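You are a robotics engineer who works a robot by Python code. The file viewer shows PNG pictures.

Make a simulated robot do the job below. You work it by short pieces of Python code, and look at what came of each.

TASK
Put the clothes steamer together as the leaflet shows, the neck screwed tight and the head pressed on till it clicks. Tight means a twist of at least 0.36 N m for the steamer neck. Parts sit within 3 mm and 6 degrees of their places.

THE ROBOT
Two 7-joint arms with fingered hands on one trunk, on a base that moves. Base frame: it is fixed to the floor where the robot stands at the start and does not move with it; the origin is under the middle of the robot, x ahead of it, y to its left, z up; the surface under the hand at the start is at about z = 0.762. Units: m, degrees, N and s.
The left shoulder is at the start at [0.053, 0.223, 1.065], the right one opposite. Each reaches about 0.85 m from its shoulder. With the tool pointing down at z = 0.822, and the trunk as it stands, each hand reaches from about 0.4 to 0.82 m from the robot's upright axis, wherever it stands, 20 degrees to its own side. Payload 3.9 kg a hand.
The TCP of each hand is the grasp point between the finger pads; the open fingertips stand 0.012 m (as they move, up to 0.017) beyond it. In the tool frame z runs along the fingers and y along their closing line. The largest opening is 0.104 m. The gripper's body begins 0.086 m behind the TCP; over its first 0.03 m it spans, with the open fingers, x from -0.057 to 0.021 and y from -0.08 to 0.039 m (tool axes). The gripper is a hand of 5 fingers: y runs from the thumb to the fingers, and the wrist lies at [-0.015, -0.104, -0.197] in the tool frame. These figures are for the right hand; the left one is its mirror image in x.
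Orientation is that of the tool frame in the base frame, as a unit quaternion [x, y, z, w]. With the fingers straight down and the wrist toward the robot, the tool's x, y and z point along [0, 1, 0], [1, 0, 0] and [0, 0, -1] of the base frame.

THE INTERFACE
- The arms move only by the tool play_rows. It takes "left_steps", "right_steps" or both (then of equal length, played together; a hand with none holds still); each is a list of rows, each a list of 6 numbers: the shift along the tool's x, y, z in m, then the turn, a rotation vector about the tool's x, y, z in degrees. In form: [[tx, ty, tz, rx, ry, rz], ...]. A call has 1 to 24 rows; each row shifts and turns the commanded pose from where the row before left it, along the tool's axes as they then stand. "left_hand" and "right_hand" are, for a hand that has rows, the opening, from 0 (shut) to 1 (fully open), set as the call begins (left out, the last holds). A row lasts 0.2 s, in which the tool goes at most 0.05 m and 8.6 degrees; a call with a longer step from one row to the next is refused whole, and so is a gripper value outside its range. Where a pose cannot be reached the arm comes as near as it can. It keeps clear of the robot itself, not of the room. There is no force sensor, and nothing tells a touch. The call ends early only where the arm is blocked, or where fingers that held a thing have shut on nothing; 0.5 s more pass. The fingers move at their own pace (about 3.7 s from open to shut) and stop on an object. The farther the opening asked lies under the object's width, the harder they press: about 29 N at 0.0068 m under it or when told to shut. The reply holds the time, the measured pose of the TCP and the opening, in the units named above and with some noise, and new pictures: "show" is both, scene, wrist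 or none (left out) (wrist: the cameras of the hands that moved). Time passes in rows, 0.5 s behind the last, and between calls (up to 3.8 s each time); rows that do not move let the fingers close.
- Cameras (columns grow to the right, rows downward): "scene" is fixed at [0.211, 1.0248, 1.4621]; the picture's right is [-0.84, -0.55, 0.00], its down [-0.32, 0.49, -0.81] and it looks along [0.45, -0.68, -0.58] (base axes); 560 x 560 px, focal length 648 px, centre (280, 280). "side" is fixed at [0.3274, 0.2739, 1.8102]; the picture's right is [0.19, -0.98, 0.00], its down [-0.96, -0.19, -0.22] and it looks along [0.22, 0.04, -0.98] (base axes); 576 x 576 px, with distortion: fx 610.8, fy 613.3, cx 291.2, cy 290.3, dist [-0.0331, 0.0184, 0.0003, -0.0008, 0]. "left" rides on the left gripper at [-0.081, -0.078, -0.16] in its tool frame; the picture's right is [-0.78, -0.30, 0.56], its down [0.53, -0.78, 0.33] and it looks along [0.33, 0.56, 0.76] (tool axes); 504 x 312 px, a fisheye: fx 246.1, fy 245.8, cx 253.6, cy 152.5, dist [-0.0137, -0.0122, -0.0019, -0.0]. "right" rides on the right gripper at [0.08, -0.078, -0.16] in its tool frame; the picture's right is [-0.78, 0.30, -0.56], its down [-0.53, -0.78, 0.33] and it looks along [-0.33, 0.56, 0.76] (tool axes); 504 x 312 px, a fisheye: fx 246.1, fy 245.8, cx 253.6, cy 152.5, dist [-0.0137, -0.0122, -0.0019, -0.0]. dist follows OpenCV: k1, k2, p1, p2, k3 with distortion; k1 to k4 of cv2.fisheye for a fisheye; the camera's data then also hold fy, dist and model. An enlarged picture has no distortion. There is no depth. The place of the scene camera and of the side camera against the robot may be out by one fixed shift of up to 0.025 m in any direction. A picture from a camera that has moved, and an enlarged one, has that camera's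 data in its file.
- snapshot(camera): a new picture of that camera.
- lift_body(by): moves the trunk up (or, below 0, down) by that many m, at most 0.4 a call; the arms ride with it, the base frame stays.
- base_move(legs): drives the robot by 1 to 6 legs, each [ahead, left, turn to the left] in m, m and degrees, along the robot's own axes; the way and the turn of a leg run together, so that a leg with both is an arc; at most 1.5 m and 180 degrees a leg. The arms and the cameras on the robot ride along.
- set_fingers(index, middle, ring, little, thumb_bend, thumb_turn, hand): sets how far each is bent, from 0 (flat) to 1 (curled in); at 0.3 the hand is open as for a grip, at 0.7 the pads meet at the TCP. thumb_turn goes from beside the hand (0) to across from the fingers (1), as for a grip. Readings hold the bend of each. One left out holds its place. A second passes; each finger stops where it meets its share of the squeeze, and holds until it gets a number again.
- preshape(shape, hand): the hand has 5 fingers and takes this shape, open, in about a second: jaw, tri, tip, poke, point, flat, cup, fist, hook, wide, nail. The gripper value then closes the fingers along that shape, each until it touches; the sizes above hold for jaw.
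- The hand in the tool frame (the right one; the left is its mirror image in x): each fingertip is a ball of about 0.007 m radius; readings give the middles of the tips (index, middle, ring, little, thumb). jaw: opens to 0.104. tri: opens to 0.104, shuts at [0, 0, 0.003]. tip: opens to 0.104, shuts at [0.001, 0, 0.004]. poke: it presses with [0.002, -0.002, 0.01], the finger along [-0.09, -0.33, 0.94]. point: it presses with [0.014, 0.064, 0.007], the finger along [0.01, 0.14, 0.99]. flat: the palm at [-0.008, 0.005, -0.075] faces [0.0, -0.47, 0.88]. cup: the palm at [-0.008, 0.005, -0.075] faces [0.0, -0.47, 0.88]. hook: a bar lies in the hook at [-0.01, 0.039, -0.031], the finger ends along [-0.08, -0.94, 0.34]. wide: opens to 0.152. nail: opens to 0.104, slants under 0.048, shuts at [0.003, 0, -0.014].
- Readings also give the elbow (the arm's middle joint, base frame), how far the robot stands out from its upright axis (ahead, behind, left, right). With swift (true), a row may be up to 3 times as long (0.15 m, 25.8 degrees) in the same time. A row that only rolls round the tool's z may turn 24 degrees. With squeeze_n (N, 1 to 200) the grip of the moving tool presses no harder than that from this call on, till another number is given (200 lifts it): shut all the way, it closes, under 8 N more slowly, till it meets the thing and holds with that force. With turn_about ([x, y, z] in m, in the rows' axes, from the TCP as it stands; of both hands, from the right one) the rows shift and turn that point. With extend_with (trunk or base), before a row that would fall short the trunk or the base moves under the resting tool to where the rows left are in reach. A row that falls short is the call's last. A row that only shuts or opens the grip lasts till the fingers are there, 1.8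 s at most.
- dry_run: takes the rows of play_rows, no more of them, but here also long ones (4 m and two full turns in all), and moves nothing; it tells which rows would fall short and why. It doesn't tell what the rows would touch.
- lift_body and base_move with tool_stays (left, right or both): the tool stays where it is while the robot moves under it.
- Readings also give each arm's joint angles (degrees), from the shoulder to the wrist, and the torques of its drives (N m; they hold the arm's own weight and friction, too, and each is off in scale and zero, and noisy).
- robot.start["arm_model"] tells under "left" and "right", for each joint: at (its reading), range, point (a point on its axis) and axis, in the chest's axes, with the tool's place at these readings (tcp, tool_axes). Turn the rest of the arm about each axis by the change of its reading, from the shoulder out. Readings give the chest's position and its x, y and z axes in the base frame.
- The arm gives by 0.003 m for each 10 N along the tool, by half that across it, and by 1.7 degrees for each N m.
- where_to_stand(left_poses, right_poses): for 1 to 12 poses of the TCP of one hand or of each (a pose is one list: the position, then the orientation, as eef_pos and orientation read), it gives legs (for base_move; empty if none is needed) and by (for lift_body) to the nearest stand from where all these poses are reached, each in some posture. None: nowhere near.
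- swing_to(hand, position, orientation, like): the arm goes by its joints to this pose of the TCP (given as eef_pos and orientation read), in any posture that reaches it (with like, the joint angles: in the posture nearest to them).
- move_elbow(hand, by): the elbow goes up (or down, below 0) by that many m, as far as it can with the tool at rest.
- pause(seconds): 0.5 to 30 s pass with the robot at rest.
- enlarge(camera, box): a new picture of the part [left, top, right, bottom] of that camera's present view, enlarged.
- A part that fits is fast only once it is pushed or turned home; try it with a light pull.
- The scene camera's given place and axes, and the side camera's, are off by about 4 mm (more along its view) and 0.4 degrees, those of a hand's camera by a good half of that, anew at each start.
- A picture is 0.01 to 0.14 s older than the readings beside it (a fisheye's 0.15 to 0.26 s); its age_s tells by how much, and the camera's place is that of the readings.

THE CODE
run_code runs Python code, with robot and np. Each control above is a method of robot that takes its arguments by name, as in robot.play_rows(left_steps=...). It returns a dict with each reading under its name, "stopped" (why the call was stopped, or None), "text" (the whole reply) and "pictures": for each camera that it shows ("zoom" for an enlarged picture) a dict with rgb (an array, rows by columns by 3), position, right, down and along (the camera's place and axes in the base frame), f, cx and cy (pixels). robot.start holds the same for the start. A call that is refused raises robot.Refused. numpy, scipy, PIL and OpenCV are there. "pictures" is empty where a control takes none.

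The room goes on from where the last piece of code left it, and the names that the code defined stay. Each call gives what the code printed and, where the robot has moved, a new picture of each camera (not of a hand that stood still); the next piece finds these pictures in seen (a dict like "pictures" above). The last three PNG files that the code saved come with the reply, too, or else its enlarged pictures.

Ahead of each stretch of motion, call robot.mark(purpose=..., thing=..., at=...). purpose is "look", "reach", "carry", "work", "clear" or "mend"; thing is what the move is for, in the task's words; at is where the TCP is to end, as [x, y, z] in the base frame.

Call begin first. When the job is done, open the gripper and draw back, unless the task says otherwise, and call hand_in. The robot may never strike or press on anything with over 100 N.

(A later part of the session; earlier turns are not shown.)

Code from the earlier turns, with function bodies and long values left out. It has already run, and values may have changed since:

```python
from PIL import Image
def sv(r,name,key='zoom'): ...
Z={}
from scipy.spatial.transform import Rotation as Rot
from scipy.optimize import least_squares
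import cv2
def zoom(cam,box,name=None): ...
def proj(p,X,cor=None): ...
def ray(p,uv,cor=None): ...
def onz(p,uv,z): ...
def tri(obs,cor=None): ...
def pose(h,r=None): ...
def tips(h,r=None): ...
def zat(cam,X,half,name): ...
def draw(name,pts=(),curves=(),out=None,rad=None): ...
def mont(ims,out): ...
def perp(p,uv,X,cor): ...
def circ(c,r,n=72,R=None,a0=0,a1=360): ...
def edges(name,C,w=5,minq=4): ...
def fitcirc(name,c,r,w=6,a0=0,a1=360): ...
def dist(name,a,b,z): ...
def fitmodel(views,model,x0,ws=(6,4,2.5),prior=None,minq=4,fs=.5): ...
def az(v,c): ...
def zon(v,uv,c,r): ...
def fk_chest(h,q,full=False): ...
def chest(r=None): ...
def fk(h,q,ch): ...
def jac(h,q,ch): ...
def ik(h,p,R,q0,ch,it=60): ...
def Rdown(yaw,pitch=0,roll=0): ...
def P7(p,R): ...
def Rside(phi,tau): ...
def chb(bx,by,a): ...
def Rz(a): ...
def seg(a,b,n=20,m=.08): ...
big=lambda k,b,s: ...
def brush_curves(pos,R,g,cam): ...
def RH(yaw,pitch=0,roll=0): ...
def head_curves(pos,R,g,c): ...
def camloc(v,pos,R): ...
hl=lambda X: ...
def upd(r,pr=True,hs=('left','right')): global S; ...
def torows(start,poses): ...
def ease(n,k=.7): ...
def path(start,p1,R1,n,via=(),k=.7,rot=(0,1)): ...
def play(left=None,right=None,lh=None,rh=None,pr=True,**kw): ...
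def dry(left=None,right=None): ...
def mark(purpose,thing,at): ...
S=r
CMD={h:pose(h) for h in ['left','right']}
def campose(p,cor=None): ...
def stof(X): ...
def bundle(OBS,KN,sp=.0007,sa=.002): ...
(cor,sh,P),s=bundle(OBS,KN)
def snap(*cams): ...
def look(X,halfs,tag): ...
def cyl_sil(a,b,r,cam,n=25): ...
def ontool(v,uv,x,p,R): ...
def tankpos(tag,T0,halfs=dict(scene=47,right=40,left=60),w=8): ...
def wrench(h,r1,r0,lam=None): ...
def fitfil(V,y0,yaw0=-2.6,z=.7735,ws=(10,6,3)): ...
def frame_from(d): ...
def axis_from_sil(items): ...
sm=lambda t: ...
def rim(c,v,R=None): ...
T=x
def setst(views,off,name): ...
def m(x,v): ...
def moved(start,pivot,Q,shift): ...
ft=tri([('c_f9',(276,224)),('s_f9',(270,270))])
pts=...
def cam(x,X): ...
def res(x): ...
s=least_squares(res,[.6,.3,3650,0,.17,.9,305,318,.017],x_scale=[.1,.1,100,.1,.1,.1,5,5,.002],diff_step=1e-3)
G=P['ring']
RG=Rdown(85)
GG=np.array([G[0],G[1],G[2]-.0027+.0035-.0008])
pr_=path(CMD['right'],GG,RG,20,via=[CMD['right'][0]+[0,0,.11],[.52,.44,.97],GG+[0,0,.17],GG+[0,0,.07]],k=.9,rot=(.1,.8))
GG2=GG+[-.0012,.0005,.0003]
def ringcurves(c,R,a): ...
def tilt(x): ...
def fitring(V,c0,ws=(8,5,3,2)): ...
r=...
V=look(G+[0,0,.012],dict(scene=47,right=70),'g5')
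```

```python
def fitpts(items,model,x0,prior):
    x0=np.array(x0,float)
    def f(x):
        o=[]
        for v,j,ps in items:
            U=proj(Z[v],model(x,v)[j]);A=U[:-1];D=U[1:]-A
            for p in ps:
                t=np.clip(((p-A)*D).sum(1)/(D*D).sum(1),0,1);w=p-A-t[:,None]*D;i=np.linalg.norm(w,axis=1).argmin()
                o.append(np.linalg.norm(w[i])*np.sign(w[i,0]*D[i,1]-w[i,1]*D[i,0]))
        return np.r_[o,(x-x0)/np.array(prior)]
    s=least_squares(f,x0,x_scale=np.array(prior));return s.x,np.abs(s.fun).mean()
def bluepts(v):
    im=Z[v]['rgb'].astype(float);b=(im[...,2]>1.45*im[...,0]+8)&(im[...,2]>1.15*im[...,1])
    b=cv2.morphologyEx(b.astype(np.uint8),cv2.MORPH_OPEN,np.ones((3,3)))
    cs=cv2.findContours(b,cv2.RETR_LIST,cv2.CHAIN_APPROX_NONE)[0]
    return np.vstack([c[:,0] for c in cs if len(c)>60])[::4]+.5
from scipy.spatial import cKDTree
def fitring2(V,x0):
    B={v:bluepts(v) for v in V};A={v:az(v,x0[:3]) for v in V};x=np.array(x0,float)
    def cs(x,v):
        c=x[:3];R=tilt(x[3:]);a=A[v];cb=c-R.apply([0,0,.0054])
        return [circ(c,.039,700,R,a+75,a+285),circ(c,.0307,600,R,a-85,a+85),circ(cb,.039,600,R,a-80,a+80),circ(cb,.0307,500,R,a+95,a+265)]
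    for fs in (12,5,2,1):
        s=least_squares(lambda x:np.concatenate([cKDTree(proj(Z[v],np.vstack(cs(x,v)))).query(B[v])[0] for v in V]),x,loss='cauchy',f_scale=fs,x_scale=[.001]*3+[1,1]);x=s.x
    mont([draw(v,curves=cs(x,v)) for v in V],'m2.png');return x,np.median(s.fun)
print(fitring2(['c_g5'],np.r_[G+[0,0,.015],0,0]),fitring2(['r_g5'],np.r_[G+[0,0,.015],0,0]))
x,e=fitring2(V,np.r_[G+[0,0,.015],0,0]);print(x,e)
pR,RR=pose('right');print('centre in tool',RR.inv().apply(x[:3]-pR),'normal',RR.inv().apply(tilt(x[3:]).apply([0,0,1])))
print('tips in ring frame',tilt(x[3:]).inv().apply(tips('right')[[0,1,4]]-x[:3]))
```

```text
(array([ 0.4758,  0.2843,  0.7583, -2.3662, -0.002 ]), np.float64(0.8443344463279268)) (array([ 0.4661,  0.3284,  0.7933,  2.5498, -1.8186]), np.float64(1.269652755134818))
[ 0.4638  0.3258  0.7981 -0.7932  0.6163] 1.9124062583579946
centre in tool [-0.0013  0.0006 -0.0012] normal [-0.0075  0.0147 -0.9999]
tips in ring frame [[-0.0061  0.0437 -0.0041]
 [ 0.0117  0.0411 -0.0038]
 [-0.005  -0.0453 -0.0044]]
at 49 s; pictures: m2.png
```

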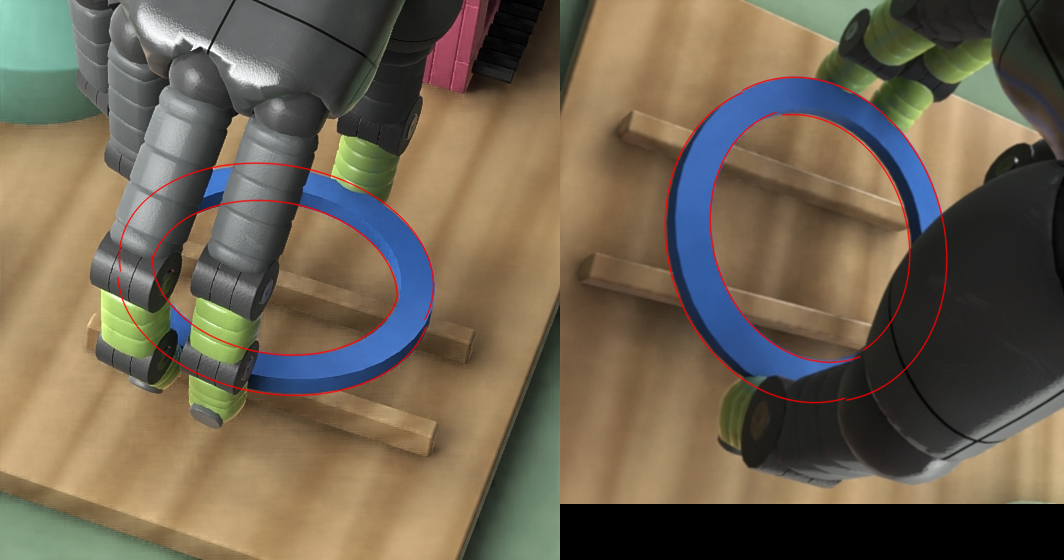

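```python
cT=RR.inv().apply(x[:3]-CMD['right'][0]);R2=Rdown(55)
end=np.array([T[0],T[1],.883])-R2.apply(cT)
pr_=path(CMD['right'],end,R2,16,via=[CMD['right'][0]+[0,.01,.12],[.52,.45,.95],end+[0,0,.07],end+[0,0,.04]],k=.9)
print([p.round(3).tolist() for p,R in pr_])
assert all(p[2]>.903 for p,R in pr_ if .012<np.linalg.norm(p[:2]-end[:2])<.11)
r=play(right=pr_);print(r['right_fingertips'])
V=look(T+[0,0,.005],dict(scene=47,right=65,left=75),'g6')
x,e=fitring2(V,[T[0],T[1],.883,0,0]);print(x,e)
mont([draw(v,curves=rim(T,v)) for v in V],'m1.png')
```

```text
[[0.462, 0.326, 0.801], [0.463, 0.328, 0.813], [0.464, 0.333, 0.83], [0.468, 0.342, 0.851], [0.475, 0.357, 0.872], [0.484, 0.377, 0.891], [0.495, 0.401, 0.908], [0.508, 0.428, 0.92], [0.521, 0.456, 0.928], [0.535, 0.484, 0.933], [0.547, 0.51, 0.933], [0.558, 0.534, 0.927], [0.566, 0.551, 0.914], [0.569, 0.557, 0.898], [0.569, 0.558, 0.886], [0.569, 0.558, 0.88]]
right t 53.1 [0.5696 0.5569 0.8818] err mm [ 0.2 -1.1  2.1] deg [ 0.07 -0.14 -0.02] gap 0.0715 bend [0.42, 0.42, 0.96, 0.97, 0.43, 0.99] 
   q [111.5, 19.2, -105.5, 89.2, 77.5, -49.4, 43.4] tq [18.28, 0.79, 8.25, -1.23, -0.42, 0.63, -0.05]
[[0.0087, 0.0435, 0.0035], [-0.0092, 0.0425, 0.0033], [-0.0256, -0.0075, -0.057], [-0.0363, -0.0076, -0.0627], [-0.0003, -0.045, 0.0026]]
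[0.5714 0.556  0.8809 0.8939 0.9571] 1.6996709163546821
at 53 s; pictures: scene, right, side, m2.png, m1.png
```

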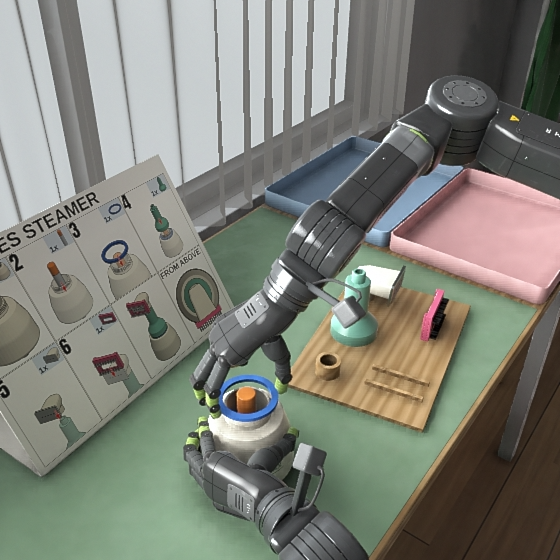

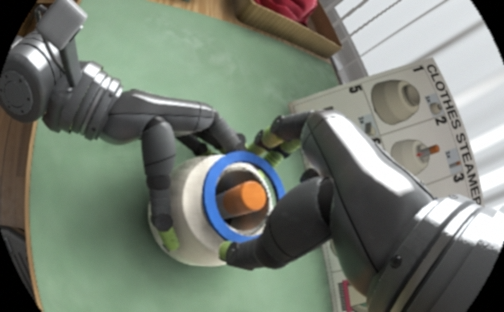

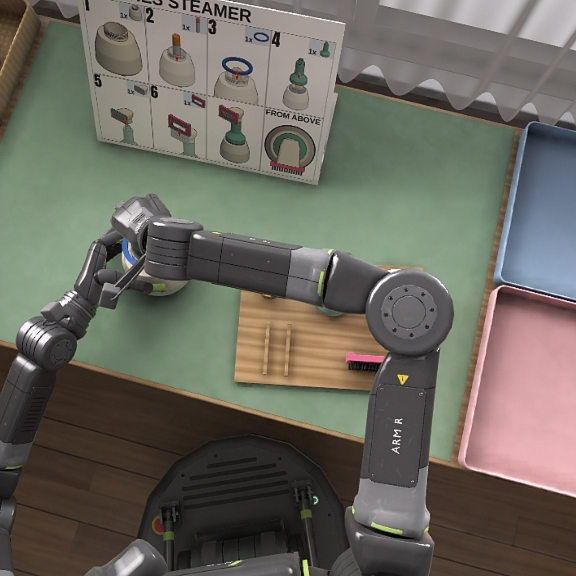

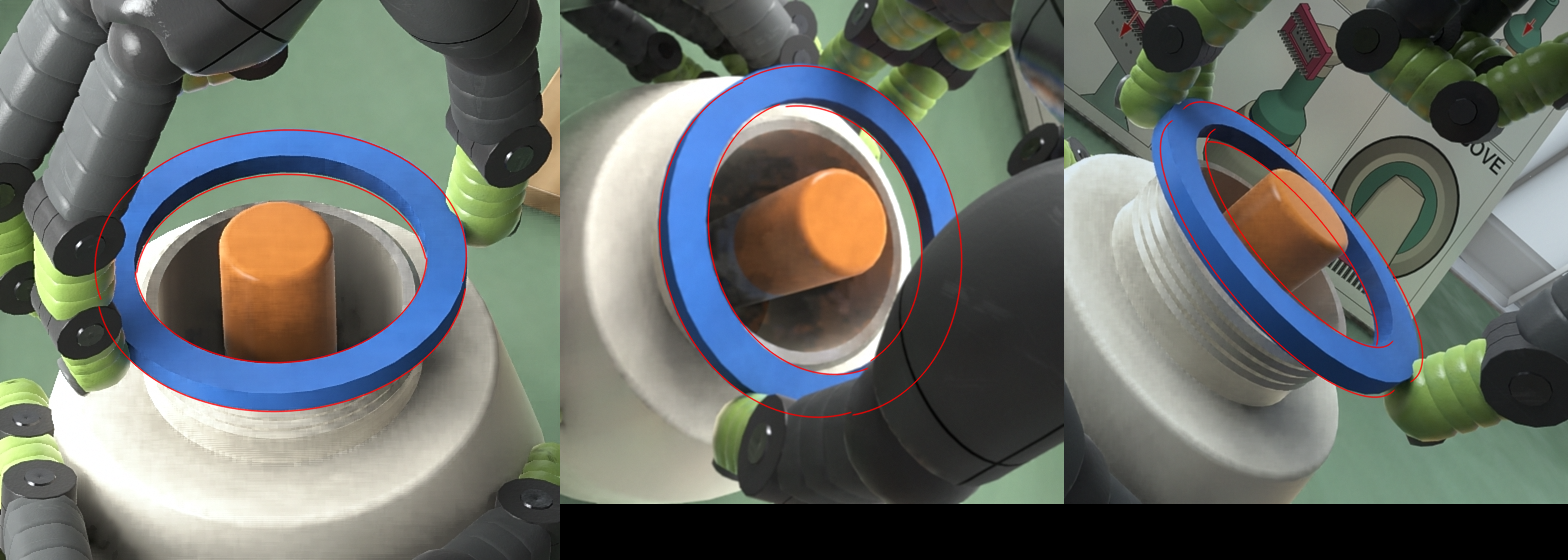

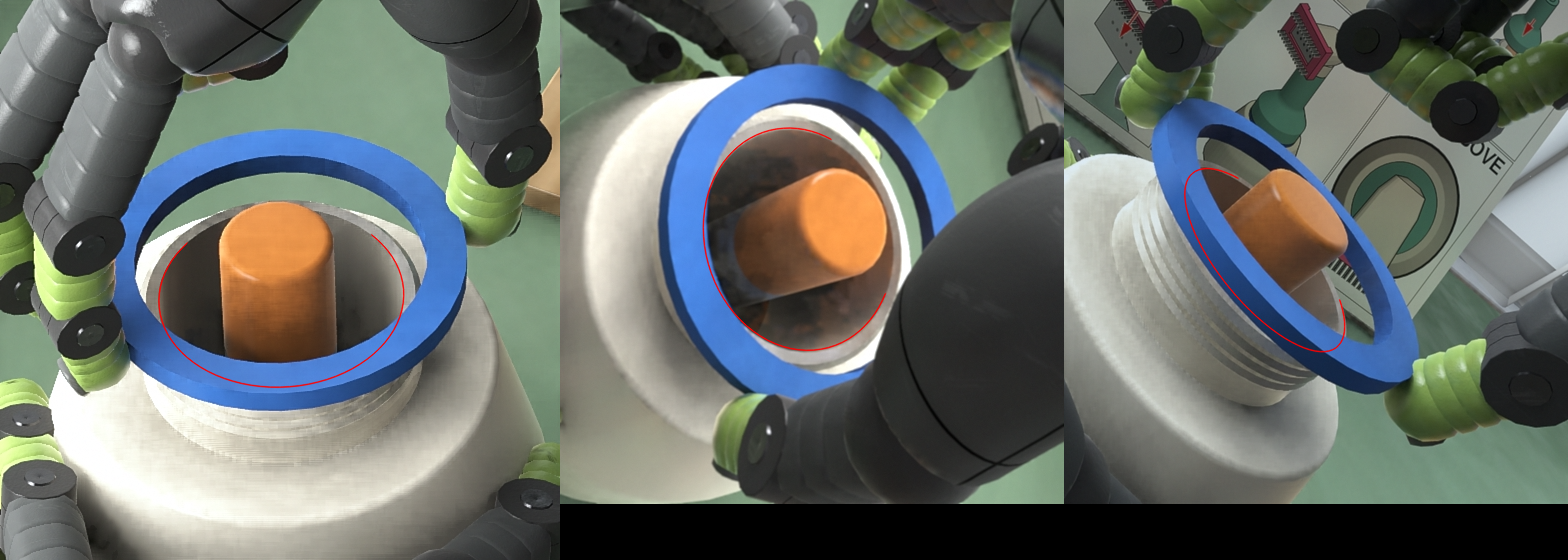

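```python
a=az('r_g6',T);xr,e=fitmodel(['r_g6'],lambda x,v:[circ(x,.0259,60,None,a+60,a+300)],T,ws=(6,4,2),prior=[.0005]*3);print('tank by right',xr-T,e)
setst(['r_g6'],T-xr,'R6')
# left camera has not moved since l_t7: reuse that pose
for k in ('position','right','down','along'):Z['l_g6'][k]=Z['l_t7'][k]
Z['l_g6'].pop('_R',None);Z['l_g6']['st']='L7'
x,e=fitring2(V,x);print(x,e,x[:3]-T)
off=T[:2]-x[:2]
assert np.linalg.norm(off)<.003
dz=(.8495+.0085)-tips('right')[[0,1,4],2].min()+.0005;print(dz)
p0=CMD['right'][0];p1=p0+np.r_[off,dz]
r=play(right=[(p0+np.r_[off*.7,-.001],R2),(p0+np.r_[off,-.003],R2)]+path((p0+np.r_[off,-.003],R2),p1,R2,5,k=.5));print(r['right_fingertips'],tips('right')[[0,1,4]])
V=look(T+[0,0,-.01],dict(scene=47,right=65,left=75),'g7')
x,e=fitring2(V,[T[0],T[1],x[2]+dz,0,0]);print(x,e)
```

```text
tank by right [-0.0001 -0.0004 -0.    ] [0.179  0.2718]
[0.5709 0.5564 0.8819 0.4132 1.3321] 1.104809448607459 [ 0.     -0.0006  0.0115]
-0.01989776650588232
right t 54.8 [0.5706 0.5602 0.8637] err mm [1.3 1.7 3.9] deg [ 0.26 -0.32 -0.02] gap 0.071 bend [0.42, 0.43, 0.96, 0.97, 0.43, 0.99] 
   q [109.4, 18.9, -106.2, 88.9, 74.7, -48.0, 44.8] tq [15.09, -0.35, 6.03, -0.92, -0.2, 0.37, 0.01]
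[[0.0087, 0.0435, 0.0035], [-0.0092, 0.0425, 0.0033], [-0.0256, -0.0075, -0.057], [-0.0363, -0.0076, -0.0627], [-0.0003, -0.045, 0.0026]] [[0.5885 0.6008 0.8605]
 [0.6025 0.5897 0.8607]
 [0.545  0.5232 0.8608]]
[0.5702 0.5594 0.8643 0.42   0.915 ] 1.9745965546704771
at 55 s; pictures: scene, right, side, m2.png
```

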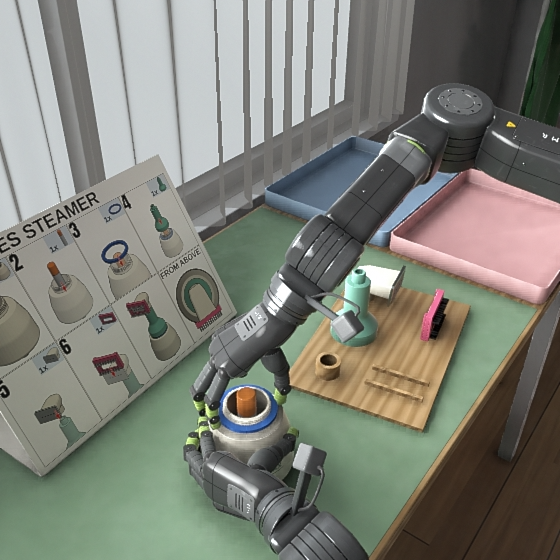

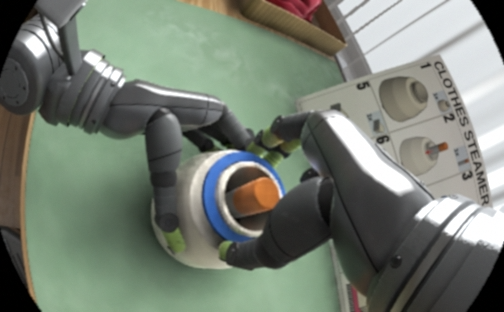

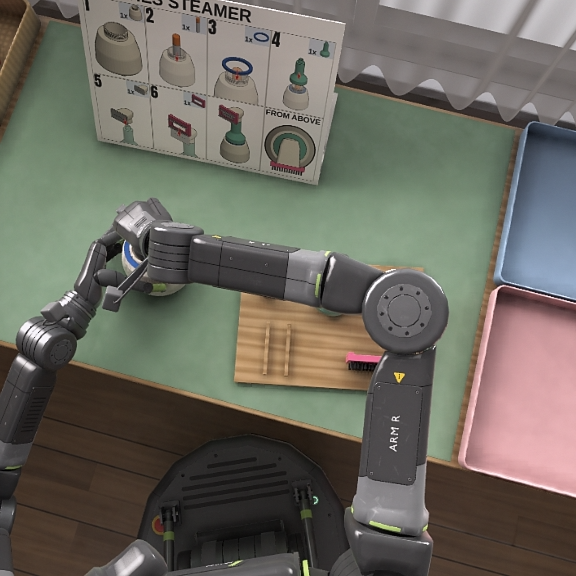

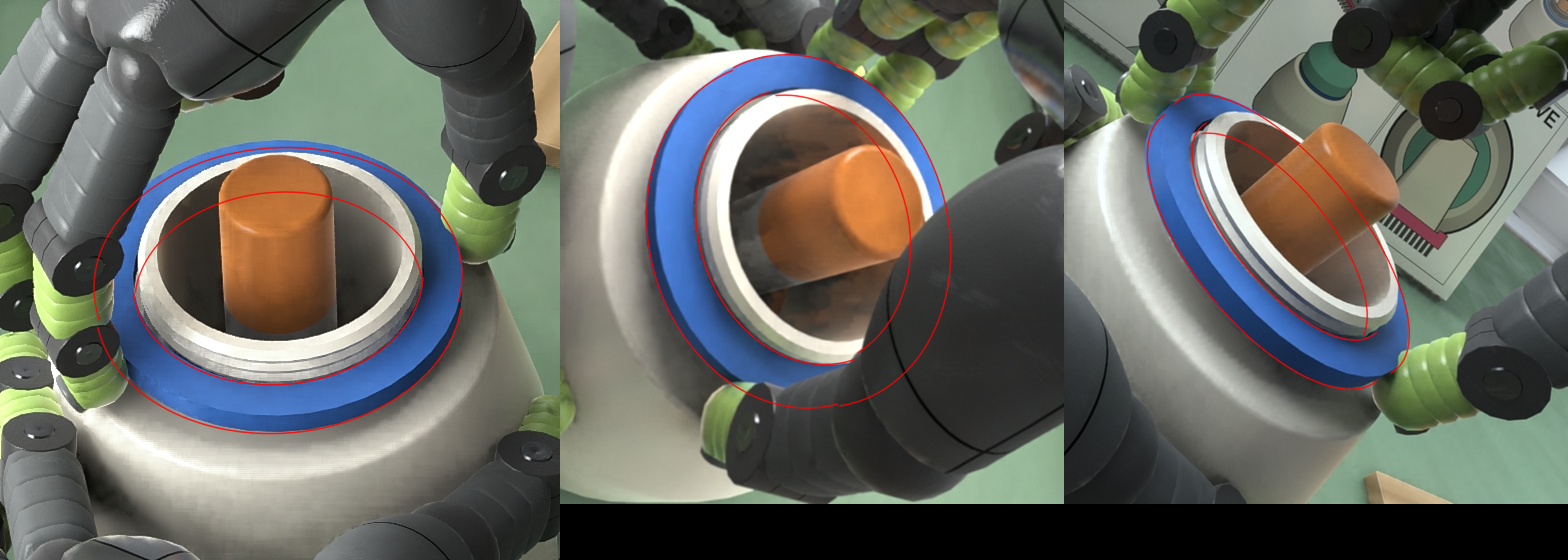

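```python
mark('clear','sealing ring',CMD['right'][0]+[0,0,.03])
p0=CMD['right'][0]
r=play(right=[(p0,R2)]*3+[(p0+[0,0,z],R2) for z in (.004,.014,.028)],rh=.86)
V=look(T+[0,0,-.01],dict(scene=47,right=60,left=75),'g8')
x,e=fitring2(V,[T[0],T[1],.855,0,0]);print(x,e)
mont([Z[v]['rgb'] for v in V],'m2.png')
```

```text
right t 57.3 [0.5703 0.5575 0.888 ] err mm [ 1.  -1.   0.2] deg [ 0.15 -0.29  0.09] gap 0.0875 bend [0.35, 0.36, 0.95, 0.96, 0.37, 0.98] 
   q [112.4, 19.2, -105.6, 88.9, 78.8, -49.5, 42.7] tq [17.89, 0.07, 7.71, -1.37, -0.4, 0.54, -0.03]
[ 0.5722  0.5576  0.8571 -0.0226 -1.3843] 2.183686381526994
at 57 s; pictures: scene, right, side, m2.png
```

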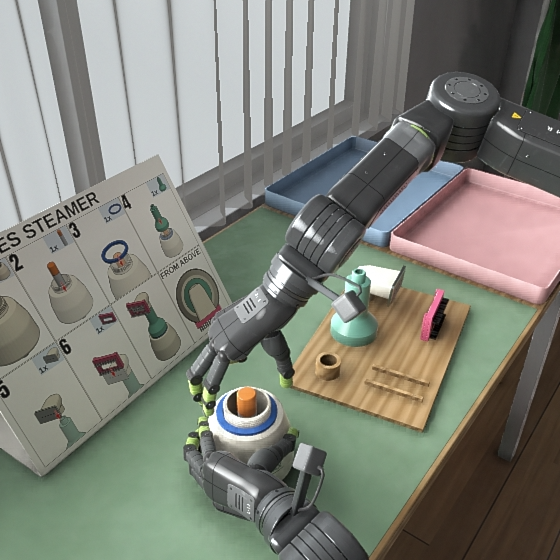

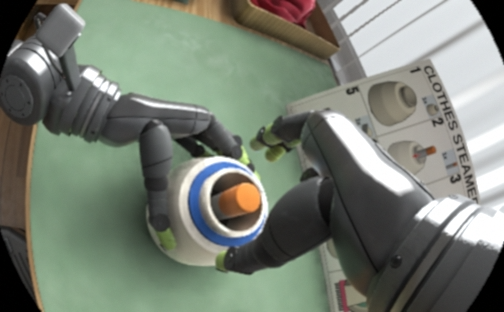

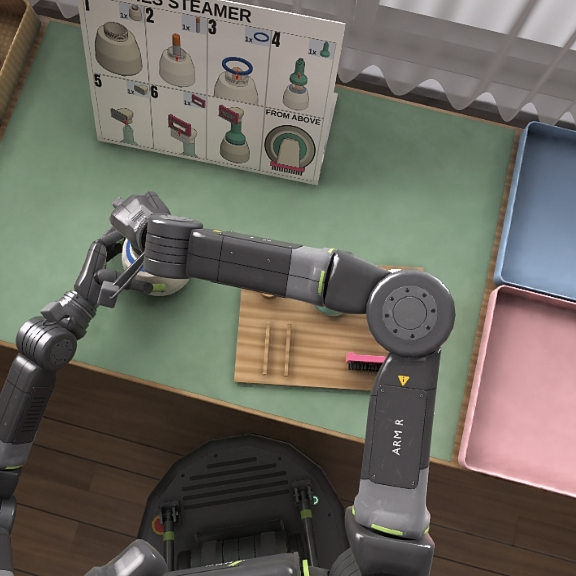

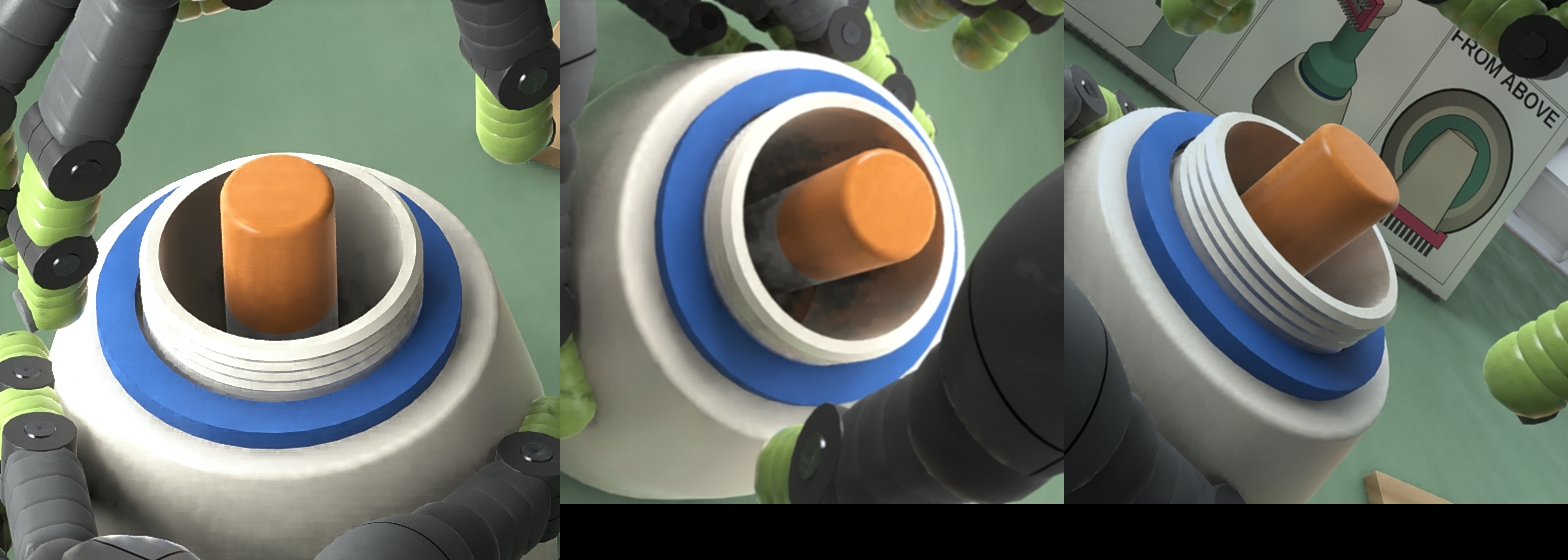

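```python
print('ring',fitring2(['c_g8','r_g8'],x))
N=P['neck'];RN=Rdown(105);GN=np.array([N[0],N[1],.858])
pr_=path(CMD['right'],GN,RN,17,via=[CMD['right'][0]+[0,0,.09],[.57,.40,.97],GN+[0,0,.16],GN+[0,0,.06]],k=.85,rot=(0,.85))
print([p.round(3).tolist() for p,R in pr_])
ps=np.array([T[0],T[1],.952])
dry(right=pr_[3::4]+[pr_[-1],(ps+[0,0,.05],Rdown(135))]+[(ps,Rdown(y)) for y in (135,100,60,20,0,-20,-30,-40,-50,-60)])
mark('reach','steamer neck',GN)
r=play(right=pr_,rh=.58);print(r['right_fingertips']);RFREE=r
V=look(GN,dict(scene=47,right=60),'n1')
mont([draw(v,tips('right')[[0,1,4]],curves=[circ(N,.007),circ(N-[0,0,.017],.02)],rad=.007) for v in V],'m2.png')
```

```text
ring (array([ 0.572 ,  0.5576,  0.8576, -0.0011, -0.5728]), np.float64(1.6823849212427686))
[[0.569, 0.558, 0.895], [0.569, 0.555, 0.908], [0.569, 0.544, 0.925], [0.57, 0.525, 0.94], [0.57, 0.5, 0.952], [0.57, 0.47, 0.961], [0.571, 0.437, 0.968], [0.571, 0.402, 0.972], [0.572, 0.367, 0.973], [0.572, 0.332, 0.97], [0.573, 0.3, 0.961], [0.574, 0.274, 0.944], [0.574, 0.257, 0.922], [0.574, 0.25, 0.898], [0.574, 0.248, 0.879], [0.574, 0.247, 0.865], [0.574, 0.247, 0.858]]
every row is in reach
right fingertips at the last pose, as now bent (base frame): [[0.605, 0.516, 0.949], [0.59, 0.507, 0.949], [0.546, 0.549, 1.009], [0.536, 0.546, 1.014], [0.545, 0.602, 0.95]]
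right t 61.2 [0.5745 0.245  0.8577] err mm [ 0.2 -2.4 -0.3] deg [ 0.    0.   -0.05] gap 0.0602 bend [0.47, 0.47, 0.95, 0.96, 0.48, 1.0] 
   q [97.7, 65.0, -90.5, 96.1, 121.0, -68.2, -60.4] tq [12.48, -0.54, 7.96, 0.39, 0.58, 0.49, -0.06]
[[0.0091, 0.0375, 0.0036], [-0.0086, 0.0386, 0.0036], [-0.0242, -0.0069, -0.0559], [-0.0357, -0.0081, -0.0604], [0.0002, -0.0381, 0.0031]]
at 61 s; pictures: scene, right, side, m2.png
```

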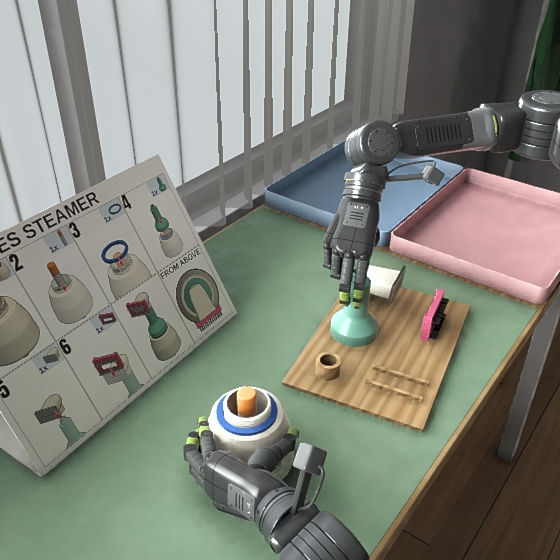

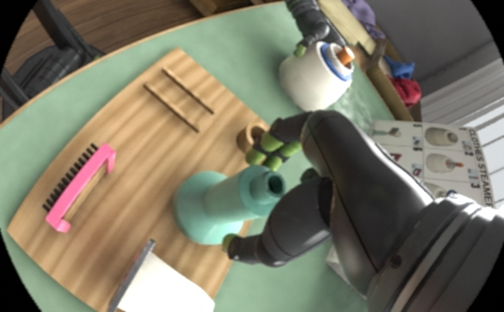

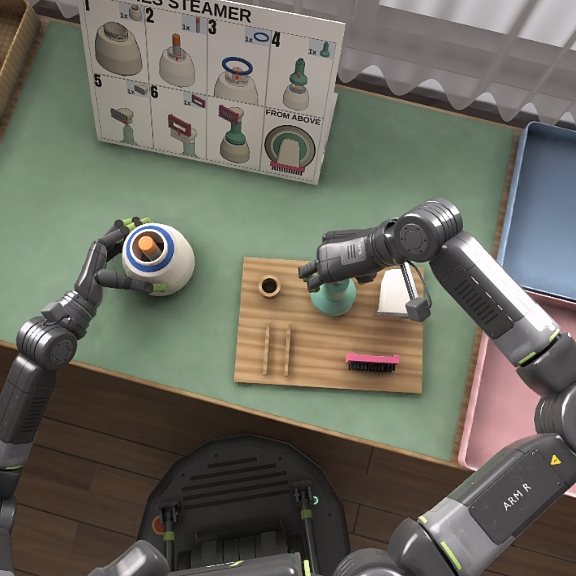

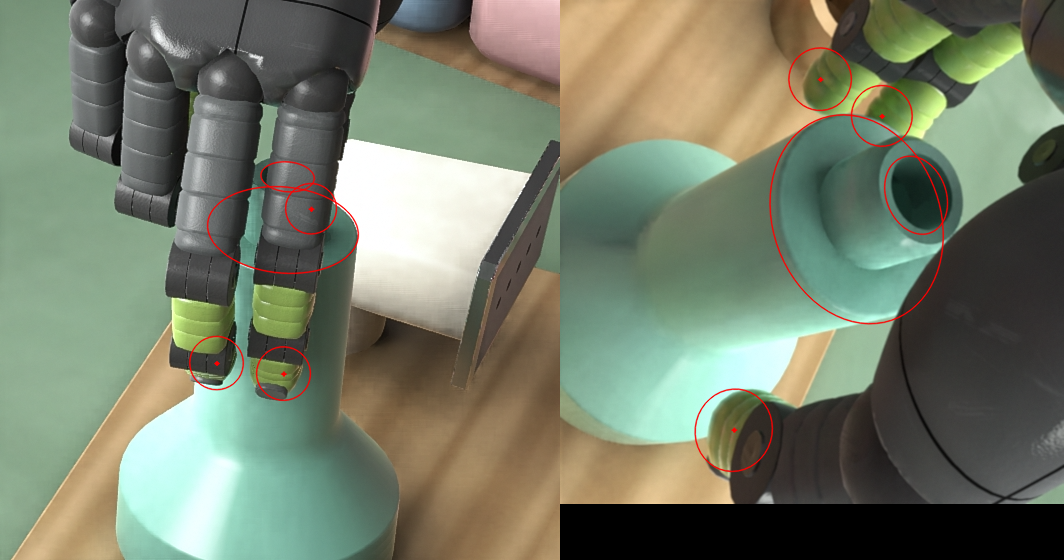

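```python
zoom('right',[35,135,135,235],'r_brback')
GN2=GN+[-.0003,.002,0]
r=play(right=[(GN2,RN)]*6,rh=.325,squeeze_n=9);print(r['right_fingertips'])
mark('carry','steamer neck',[T[0],T[1],.955])
r=play(right=[(GN2+[0,0,z],RN) for z in (.004,.012)]);print(r['right_fingertips'])
def neck_curves(b,R,cam,a,parts='tbcs'):
    # b: bottom centre
    u=R.apply([0,0,1]);L=[]
    if 't' in parts:L+=cyl_sil(b+.05*u,b+.104*u,.02,cam,24)
    if 'b' in parts:L+=[circ(b,.039,50,R,a-70,a+70)]+cyl_sil(b+.002*u,b+.017*u,.039,cam,8)
    if 'c' in parts:L+=[circ(b+.0185*u,.039,40,R,a-75,a+75)]
    if 's' in parts:L+=cyl_sil(b+.108*u,b+.121*u,.011,cam,8)+([circ(b+.123*u,.007,30,R)] if cam[2]>b[2]+.16 else [])
    return L
def fitneck(V,x0,ws=(10,6,3,2),out='m2.png',prior=[.003]*3+[3,3]):
    A={v:az(v,np.array(x0[:3])) for v in V};m=lambda x,v:neck_curves(x[:3],tilt(x[3:]),campose(Z[v])[0],A[v])
    x,e=fitmodel(V,m,x0,ws=ws,prior=prior);mont([draw(v,curves=m(x,v)) for v in V],out);return x,e
V=look(GN-[0,0,.02],dict(scene=50,right=65),'n2')
x,e=fitneck(V,[N[0],N[1],N[2]-.123+.012,0,0]);print(x,e)
Image.fromarray(Z['r_brback']['rgb']).save('m1.png')
```

```text
right t 62.7 [0.575  0.2479 0.8602] err mm [ 1.  -1.5  2.2] deg [ 0.    0.   -0.05] gap 0.0366 bend [0.56, 0.57, 1.0, 1.0, 0.56, 1.0] 
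   q [97.7, 64.8, -90.4, 96.2, 120.9, -68.1, -60.0] tq [12.75, 0.22, 7.85, 0.42, 0.48, 0.39, 0.01]
[[0.0092, 0.0256, 0.0046], [-0.0084, 0.0257, 0.0034], [-0.0244, -0.0071, -0.0631], [-0.036, -0.0065, -0.0678], [0.0003, -0.024, 0.0022]]
right t 63.6 [0.5735 0.2474 0.8707] err mm [-0.5 -2.   0.7] deg [ 0.    0.   -0.18] gap 0.0344 bend [0.55, 0.56, 1.0, 1.0, 0.57, 1.0] 
   q [98.7, 64.9, -89.6, 96.3, 121.2, -69.5, -59.1] tq [13.72, 0.4, 7.88, 0.18, 0.73, 0.38, 0.06]
[[0.0093, 0.0259, 0.0044], [-0.0092, 0.0252, 0.0039], [-0.0245, -0.0048, -0.0656], [-0.0373, -0.0053, -0.0708], [0.0, -0.0236, 0.0022]]
[ 0.5732  0.2478  0.7803 -0.1607  0.7161] [0.358  0.7789]
at 64 s; pictures: scene, right, side, m2.png, m1.png
```

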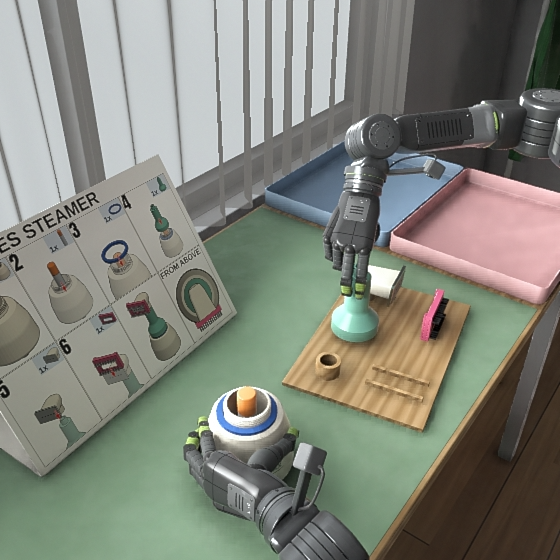

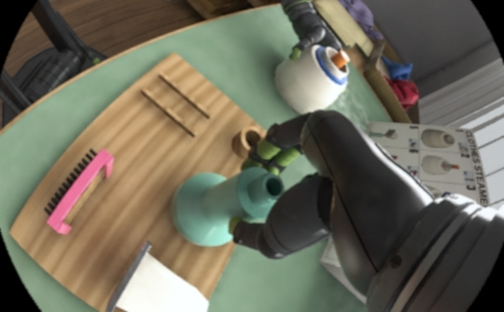

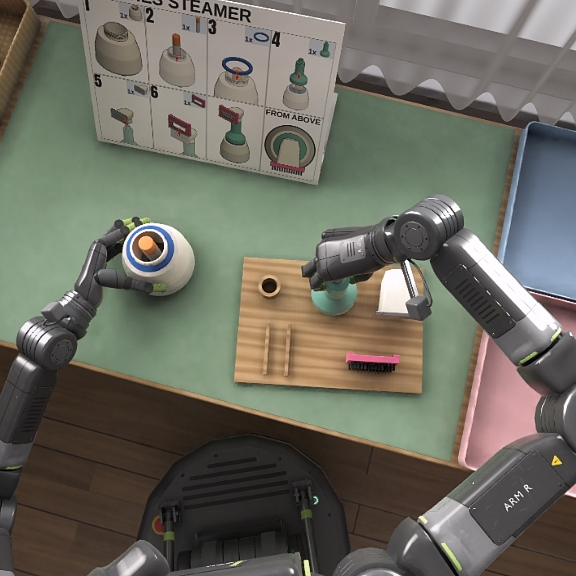

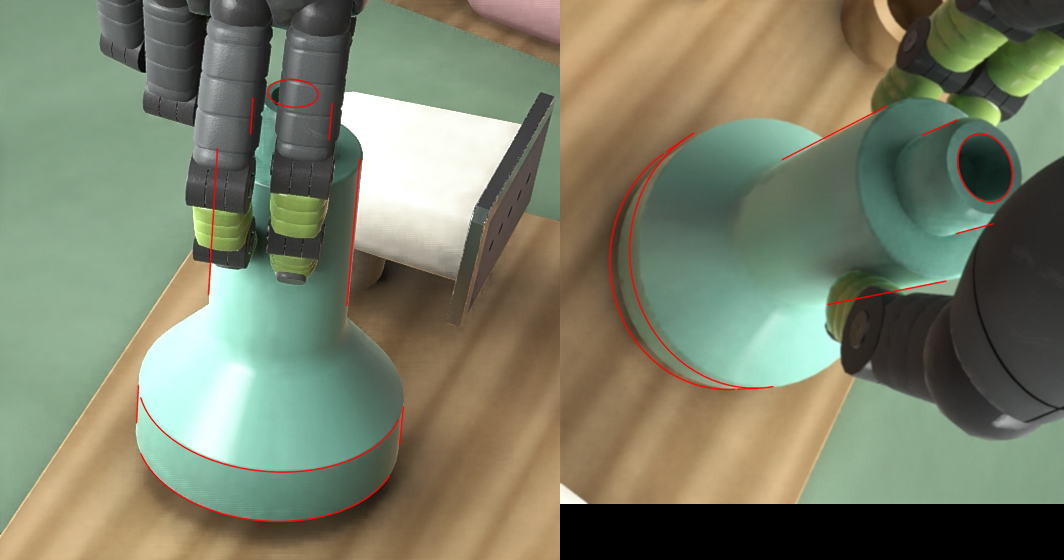

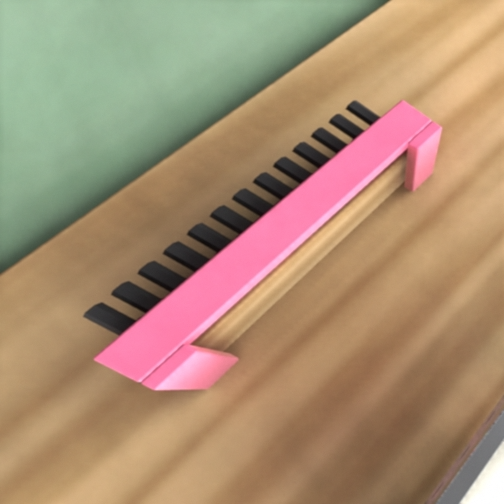

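```python
pR,RR=pose('right');bT=RR.inv().apply(x[:3]-pR);print(bT)
R3=Rdown(135);end=np.array([T[0],T[1],.8755])-R3.apply(bT)
p0=CMD['right'][0]
pr_=path(CMD['right'],end,R3,20,via=[p0+[0,0,.13],p0+[0,0,.15],[.572,.44,1.01],end+[0,0,.075],end+[0,0,.05]],k=.9,rot=(.15,.85))
print([(p+R.apply(bT)).round(3).tolist() for p,R in pr_])
assert all(p[2]-bT[2]>.897 for p,R in pr_ if .012<np.linalg.norm(p[:2]-end[:2])<.1)
r=play(right=pr_);print(r['right_fingertips'])
LREF=Z['l_t7']
def fixleft(v):
    for k in ('position','right','down','along'):Z[v][k]=LREF[k]
    Z[v].pop('_R',None);Z[v]['st']=LREF['st']
V=look([T[0],T[1],.915],dict(scene=55,right=65,left=95),'n3');fixleft('l_n3')
x,e=fitneck(V,[T[0],T[1],.877,0,0]);print(x,e,x[:3]-T)
```

```text
[0.0002 0.0004 0.0904]
[[0.574, 0.25, 0.785], [0.574, 0.25, 0.795], [0.574, 0.25, 0.81], [0.574, 0.251, 0.829], [0.574, 0.255, 0.852], [0.574, 0.265, 0.875], [0.573, 0.285, 0.894], [0.573, 0.312, 0.907], [0.573, 0.342, 0.916], [0.572, 0.373, 0.921], [0.572, 0.404, 0.925], [0.572, 0.435, 0.927], [0.572, 0.465, 0.929], [0.571, 0.493, 0.928], [0.571, 0.519, 0.926], [0.571, 0.54, 0.919], [0.571, 0.553, 0.906], [0.571, 0.557, 0.891], [0.571, 0.557, 0.881], [0.571, 0.557, 0.876]]
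right t 69.0 [0.571  0.5561 0.9665] err mm [-0.3 -0.7  0.6] deg [-0.06 -0.15 -0.23] gap 0.0351 bend [0.56, 0.57, 0.98, 0.99, 0.57, 1.0] 
   q [106.4, 3.4, -84.2, 38.9, 126.1, -91.4, -75.3] tq [19.92, 0.26, 5.92, 0.42, 0.72, 0.29, 0.0]
[[0.0096, 0.0247, 0.0039], [-0.0091, 0.0235, 0.004], [-0.0253, -0.0062, -0.0603], [-0.0362, -0.0071, -0.066], [0.0002, -0.026, 0.0033]]
[ 0.5713  0.5573  0.8772  1.8088 -0.0753] [0.3479 0.7716] [0.0004 0.0003 0.0069]
at 69 s; pictures: scene, right, side, m2.png
```

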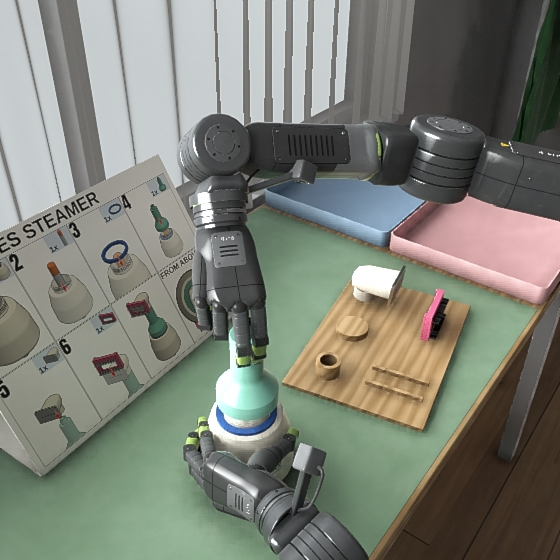

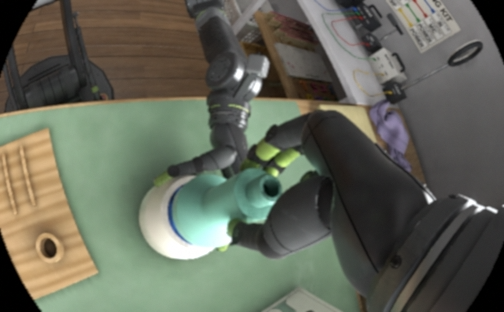

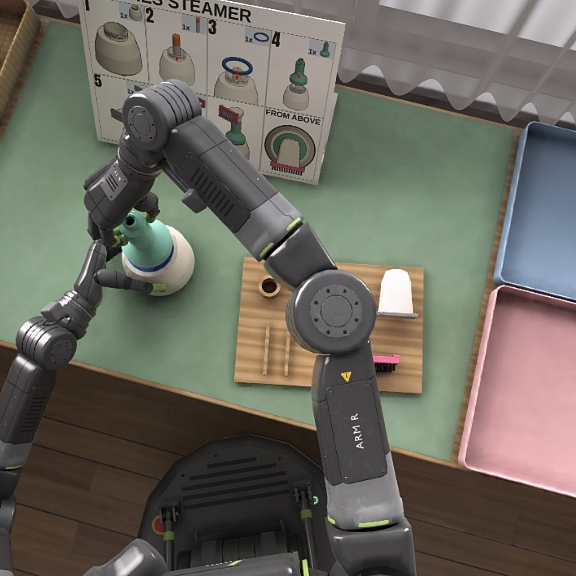

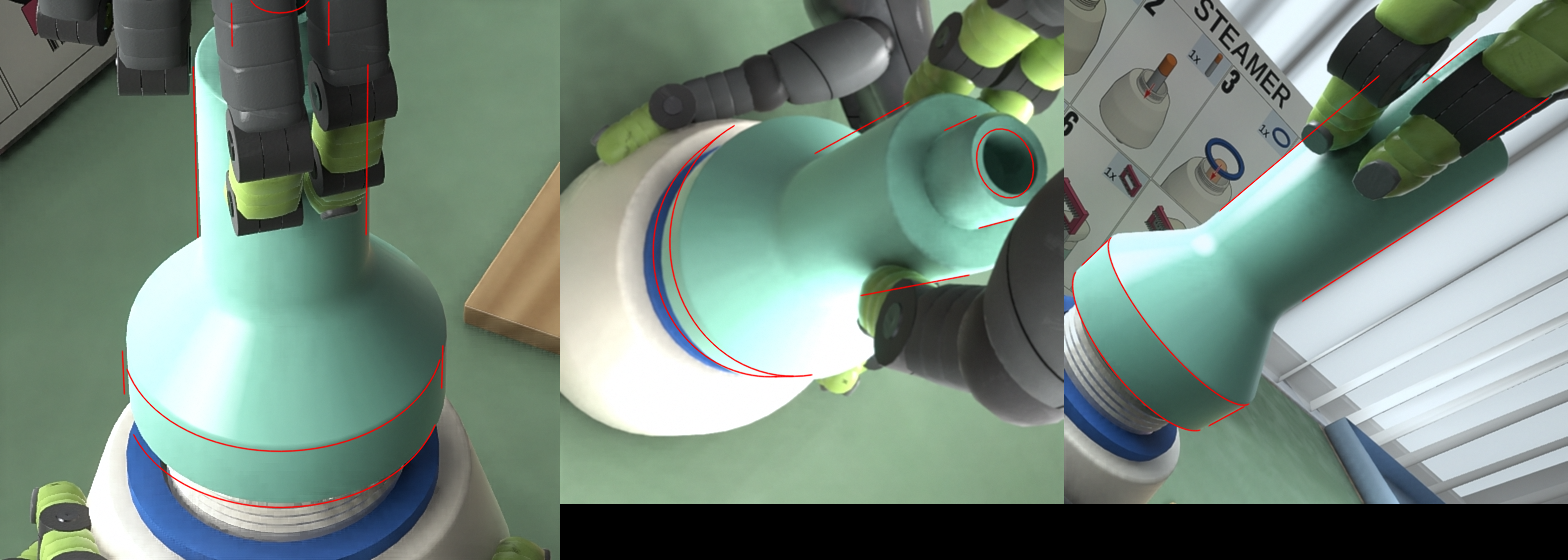

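```python
look([T[0],T[1],.915],dict(side=48),'n3')
x,e=fitneck(['c_n3','s_n3'],x);print(x,e,x[:3]-T)
def ringpos(V,c0=None):
    c0=np.array([T[0],T[1],.8565]) if c0 is None else c0
    A={v:az(v,T) for v in V}
    return fitmodel(V,lambda x,v:[circ(x-[0,0,.0054],.039,50,None,A[v]-75,A[v]+75)],c0,ws=(6,4,2),prior=[.002,.002,.0005])
print('ring now',ringpos(['c_n3']),'before',ringpos(['c_g8']),'both',ringpos(['c_n3','s_n3']))
```

```text
[ 0.5716  0.5551  0.8772  0.8158 -0.317 ] [0.2743 0.7749] [ 0.0007 -0.0019  0.0068]
ring now (array([0.5722, 0.5571, 0.8566]), array([0.0235, 0.2509])) before (array([0.572 , 0.557 , 0.8567]), array([0.2414, 0.2635])) both (array([0.5718, 0.5578, 0.8575]), array([0.1982, 0.2712]))
at 69 s; pictures: m2.png
```

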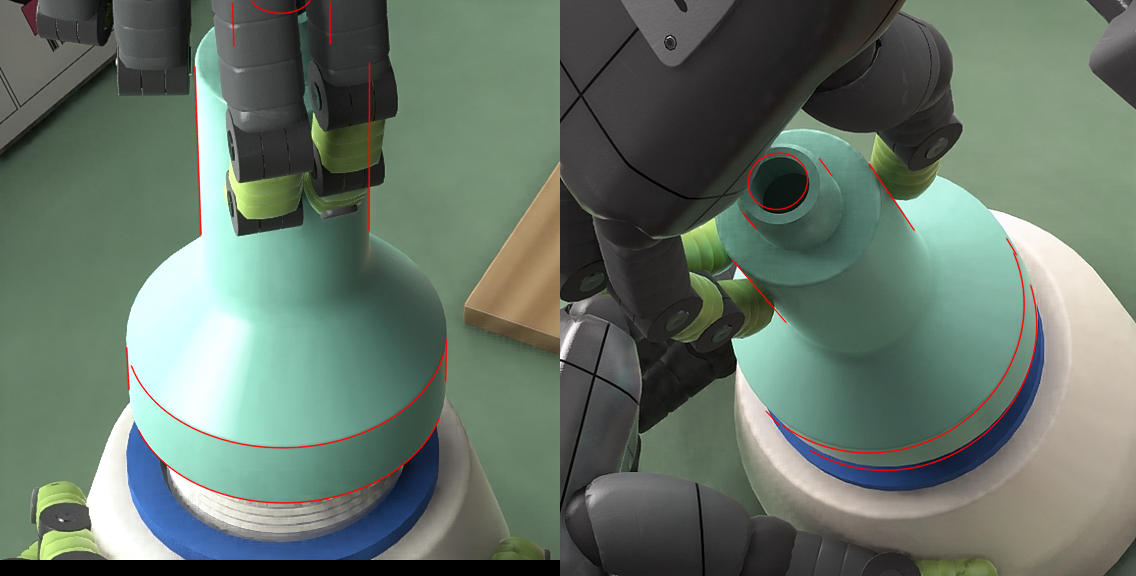

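```python
RFREE=S
Q=tilt(x[3:]).inv();off=np.r_[T[:2]-x[:2],0]
a1=moved(CMD['right'],x[:3],Q,off+[0,0,-.002])
a2=(a1[0]+[0,0,-.012],a1[1])
r=play(right=path(CMD['right'],*a1,2,k=0)+path(a1,*a2,5,k=.6));print(r['right_fingertips'],'exerts',wrench('right',r,RFREE))
V=look([T[0],T[1],.905],dict(scene=55,side=48),'n4')
x,e=fitneck(V,[T[0],T[1],.864,0,0]);print(x,e,x[:3]-T)
look([T[0],T[1],.87],dict(left=70),'n4');Image.fromarray(Z['l_n4']['rgb']).save('m1.png')
```

```text
right t 70.9 [0.5717 0.5589 0.9544] err mm [ 0.6 -1.1  2.5] deg [ 0.52 -0.19 -0.08] gap 0.0346 bend [0.56, 0.57, 0.97, 0.98, 0.56, 1.0] 
   q [105.1, 2.4, -84.1, 37.5, 125.5, -91.3, -76.1] tq [18.31, 0.94, 4.12, 0.03, 0.31, 0.32, -0.17]
[[0.0096, 0.0247, 0.0039], [-0.0091, 0.0235, 0.004], [-0.0238, -0.0062, -0.0576], [-0.0363, -0.0079, -0.065], [0.0002, -0.026, 0.0033]] exerts [ 1.3008 -0.5761 -4.0617  0.1758  0.1293  0.0844]
[ 0.571   0.5569  0.8658  0.12   -0.0918] [0.2437 0.4993] [ 0.0001 -0.0001 -0.0046]
at 71 s; pictures: scene, right, side, m2.png, m1.png
```

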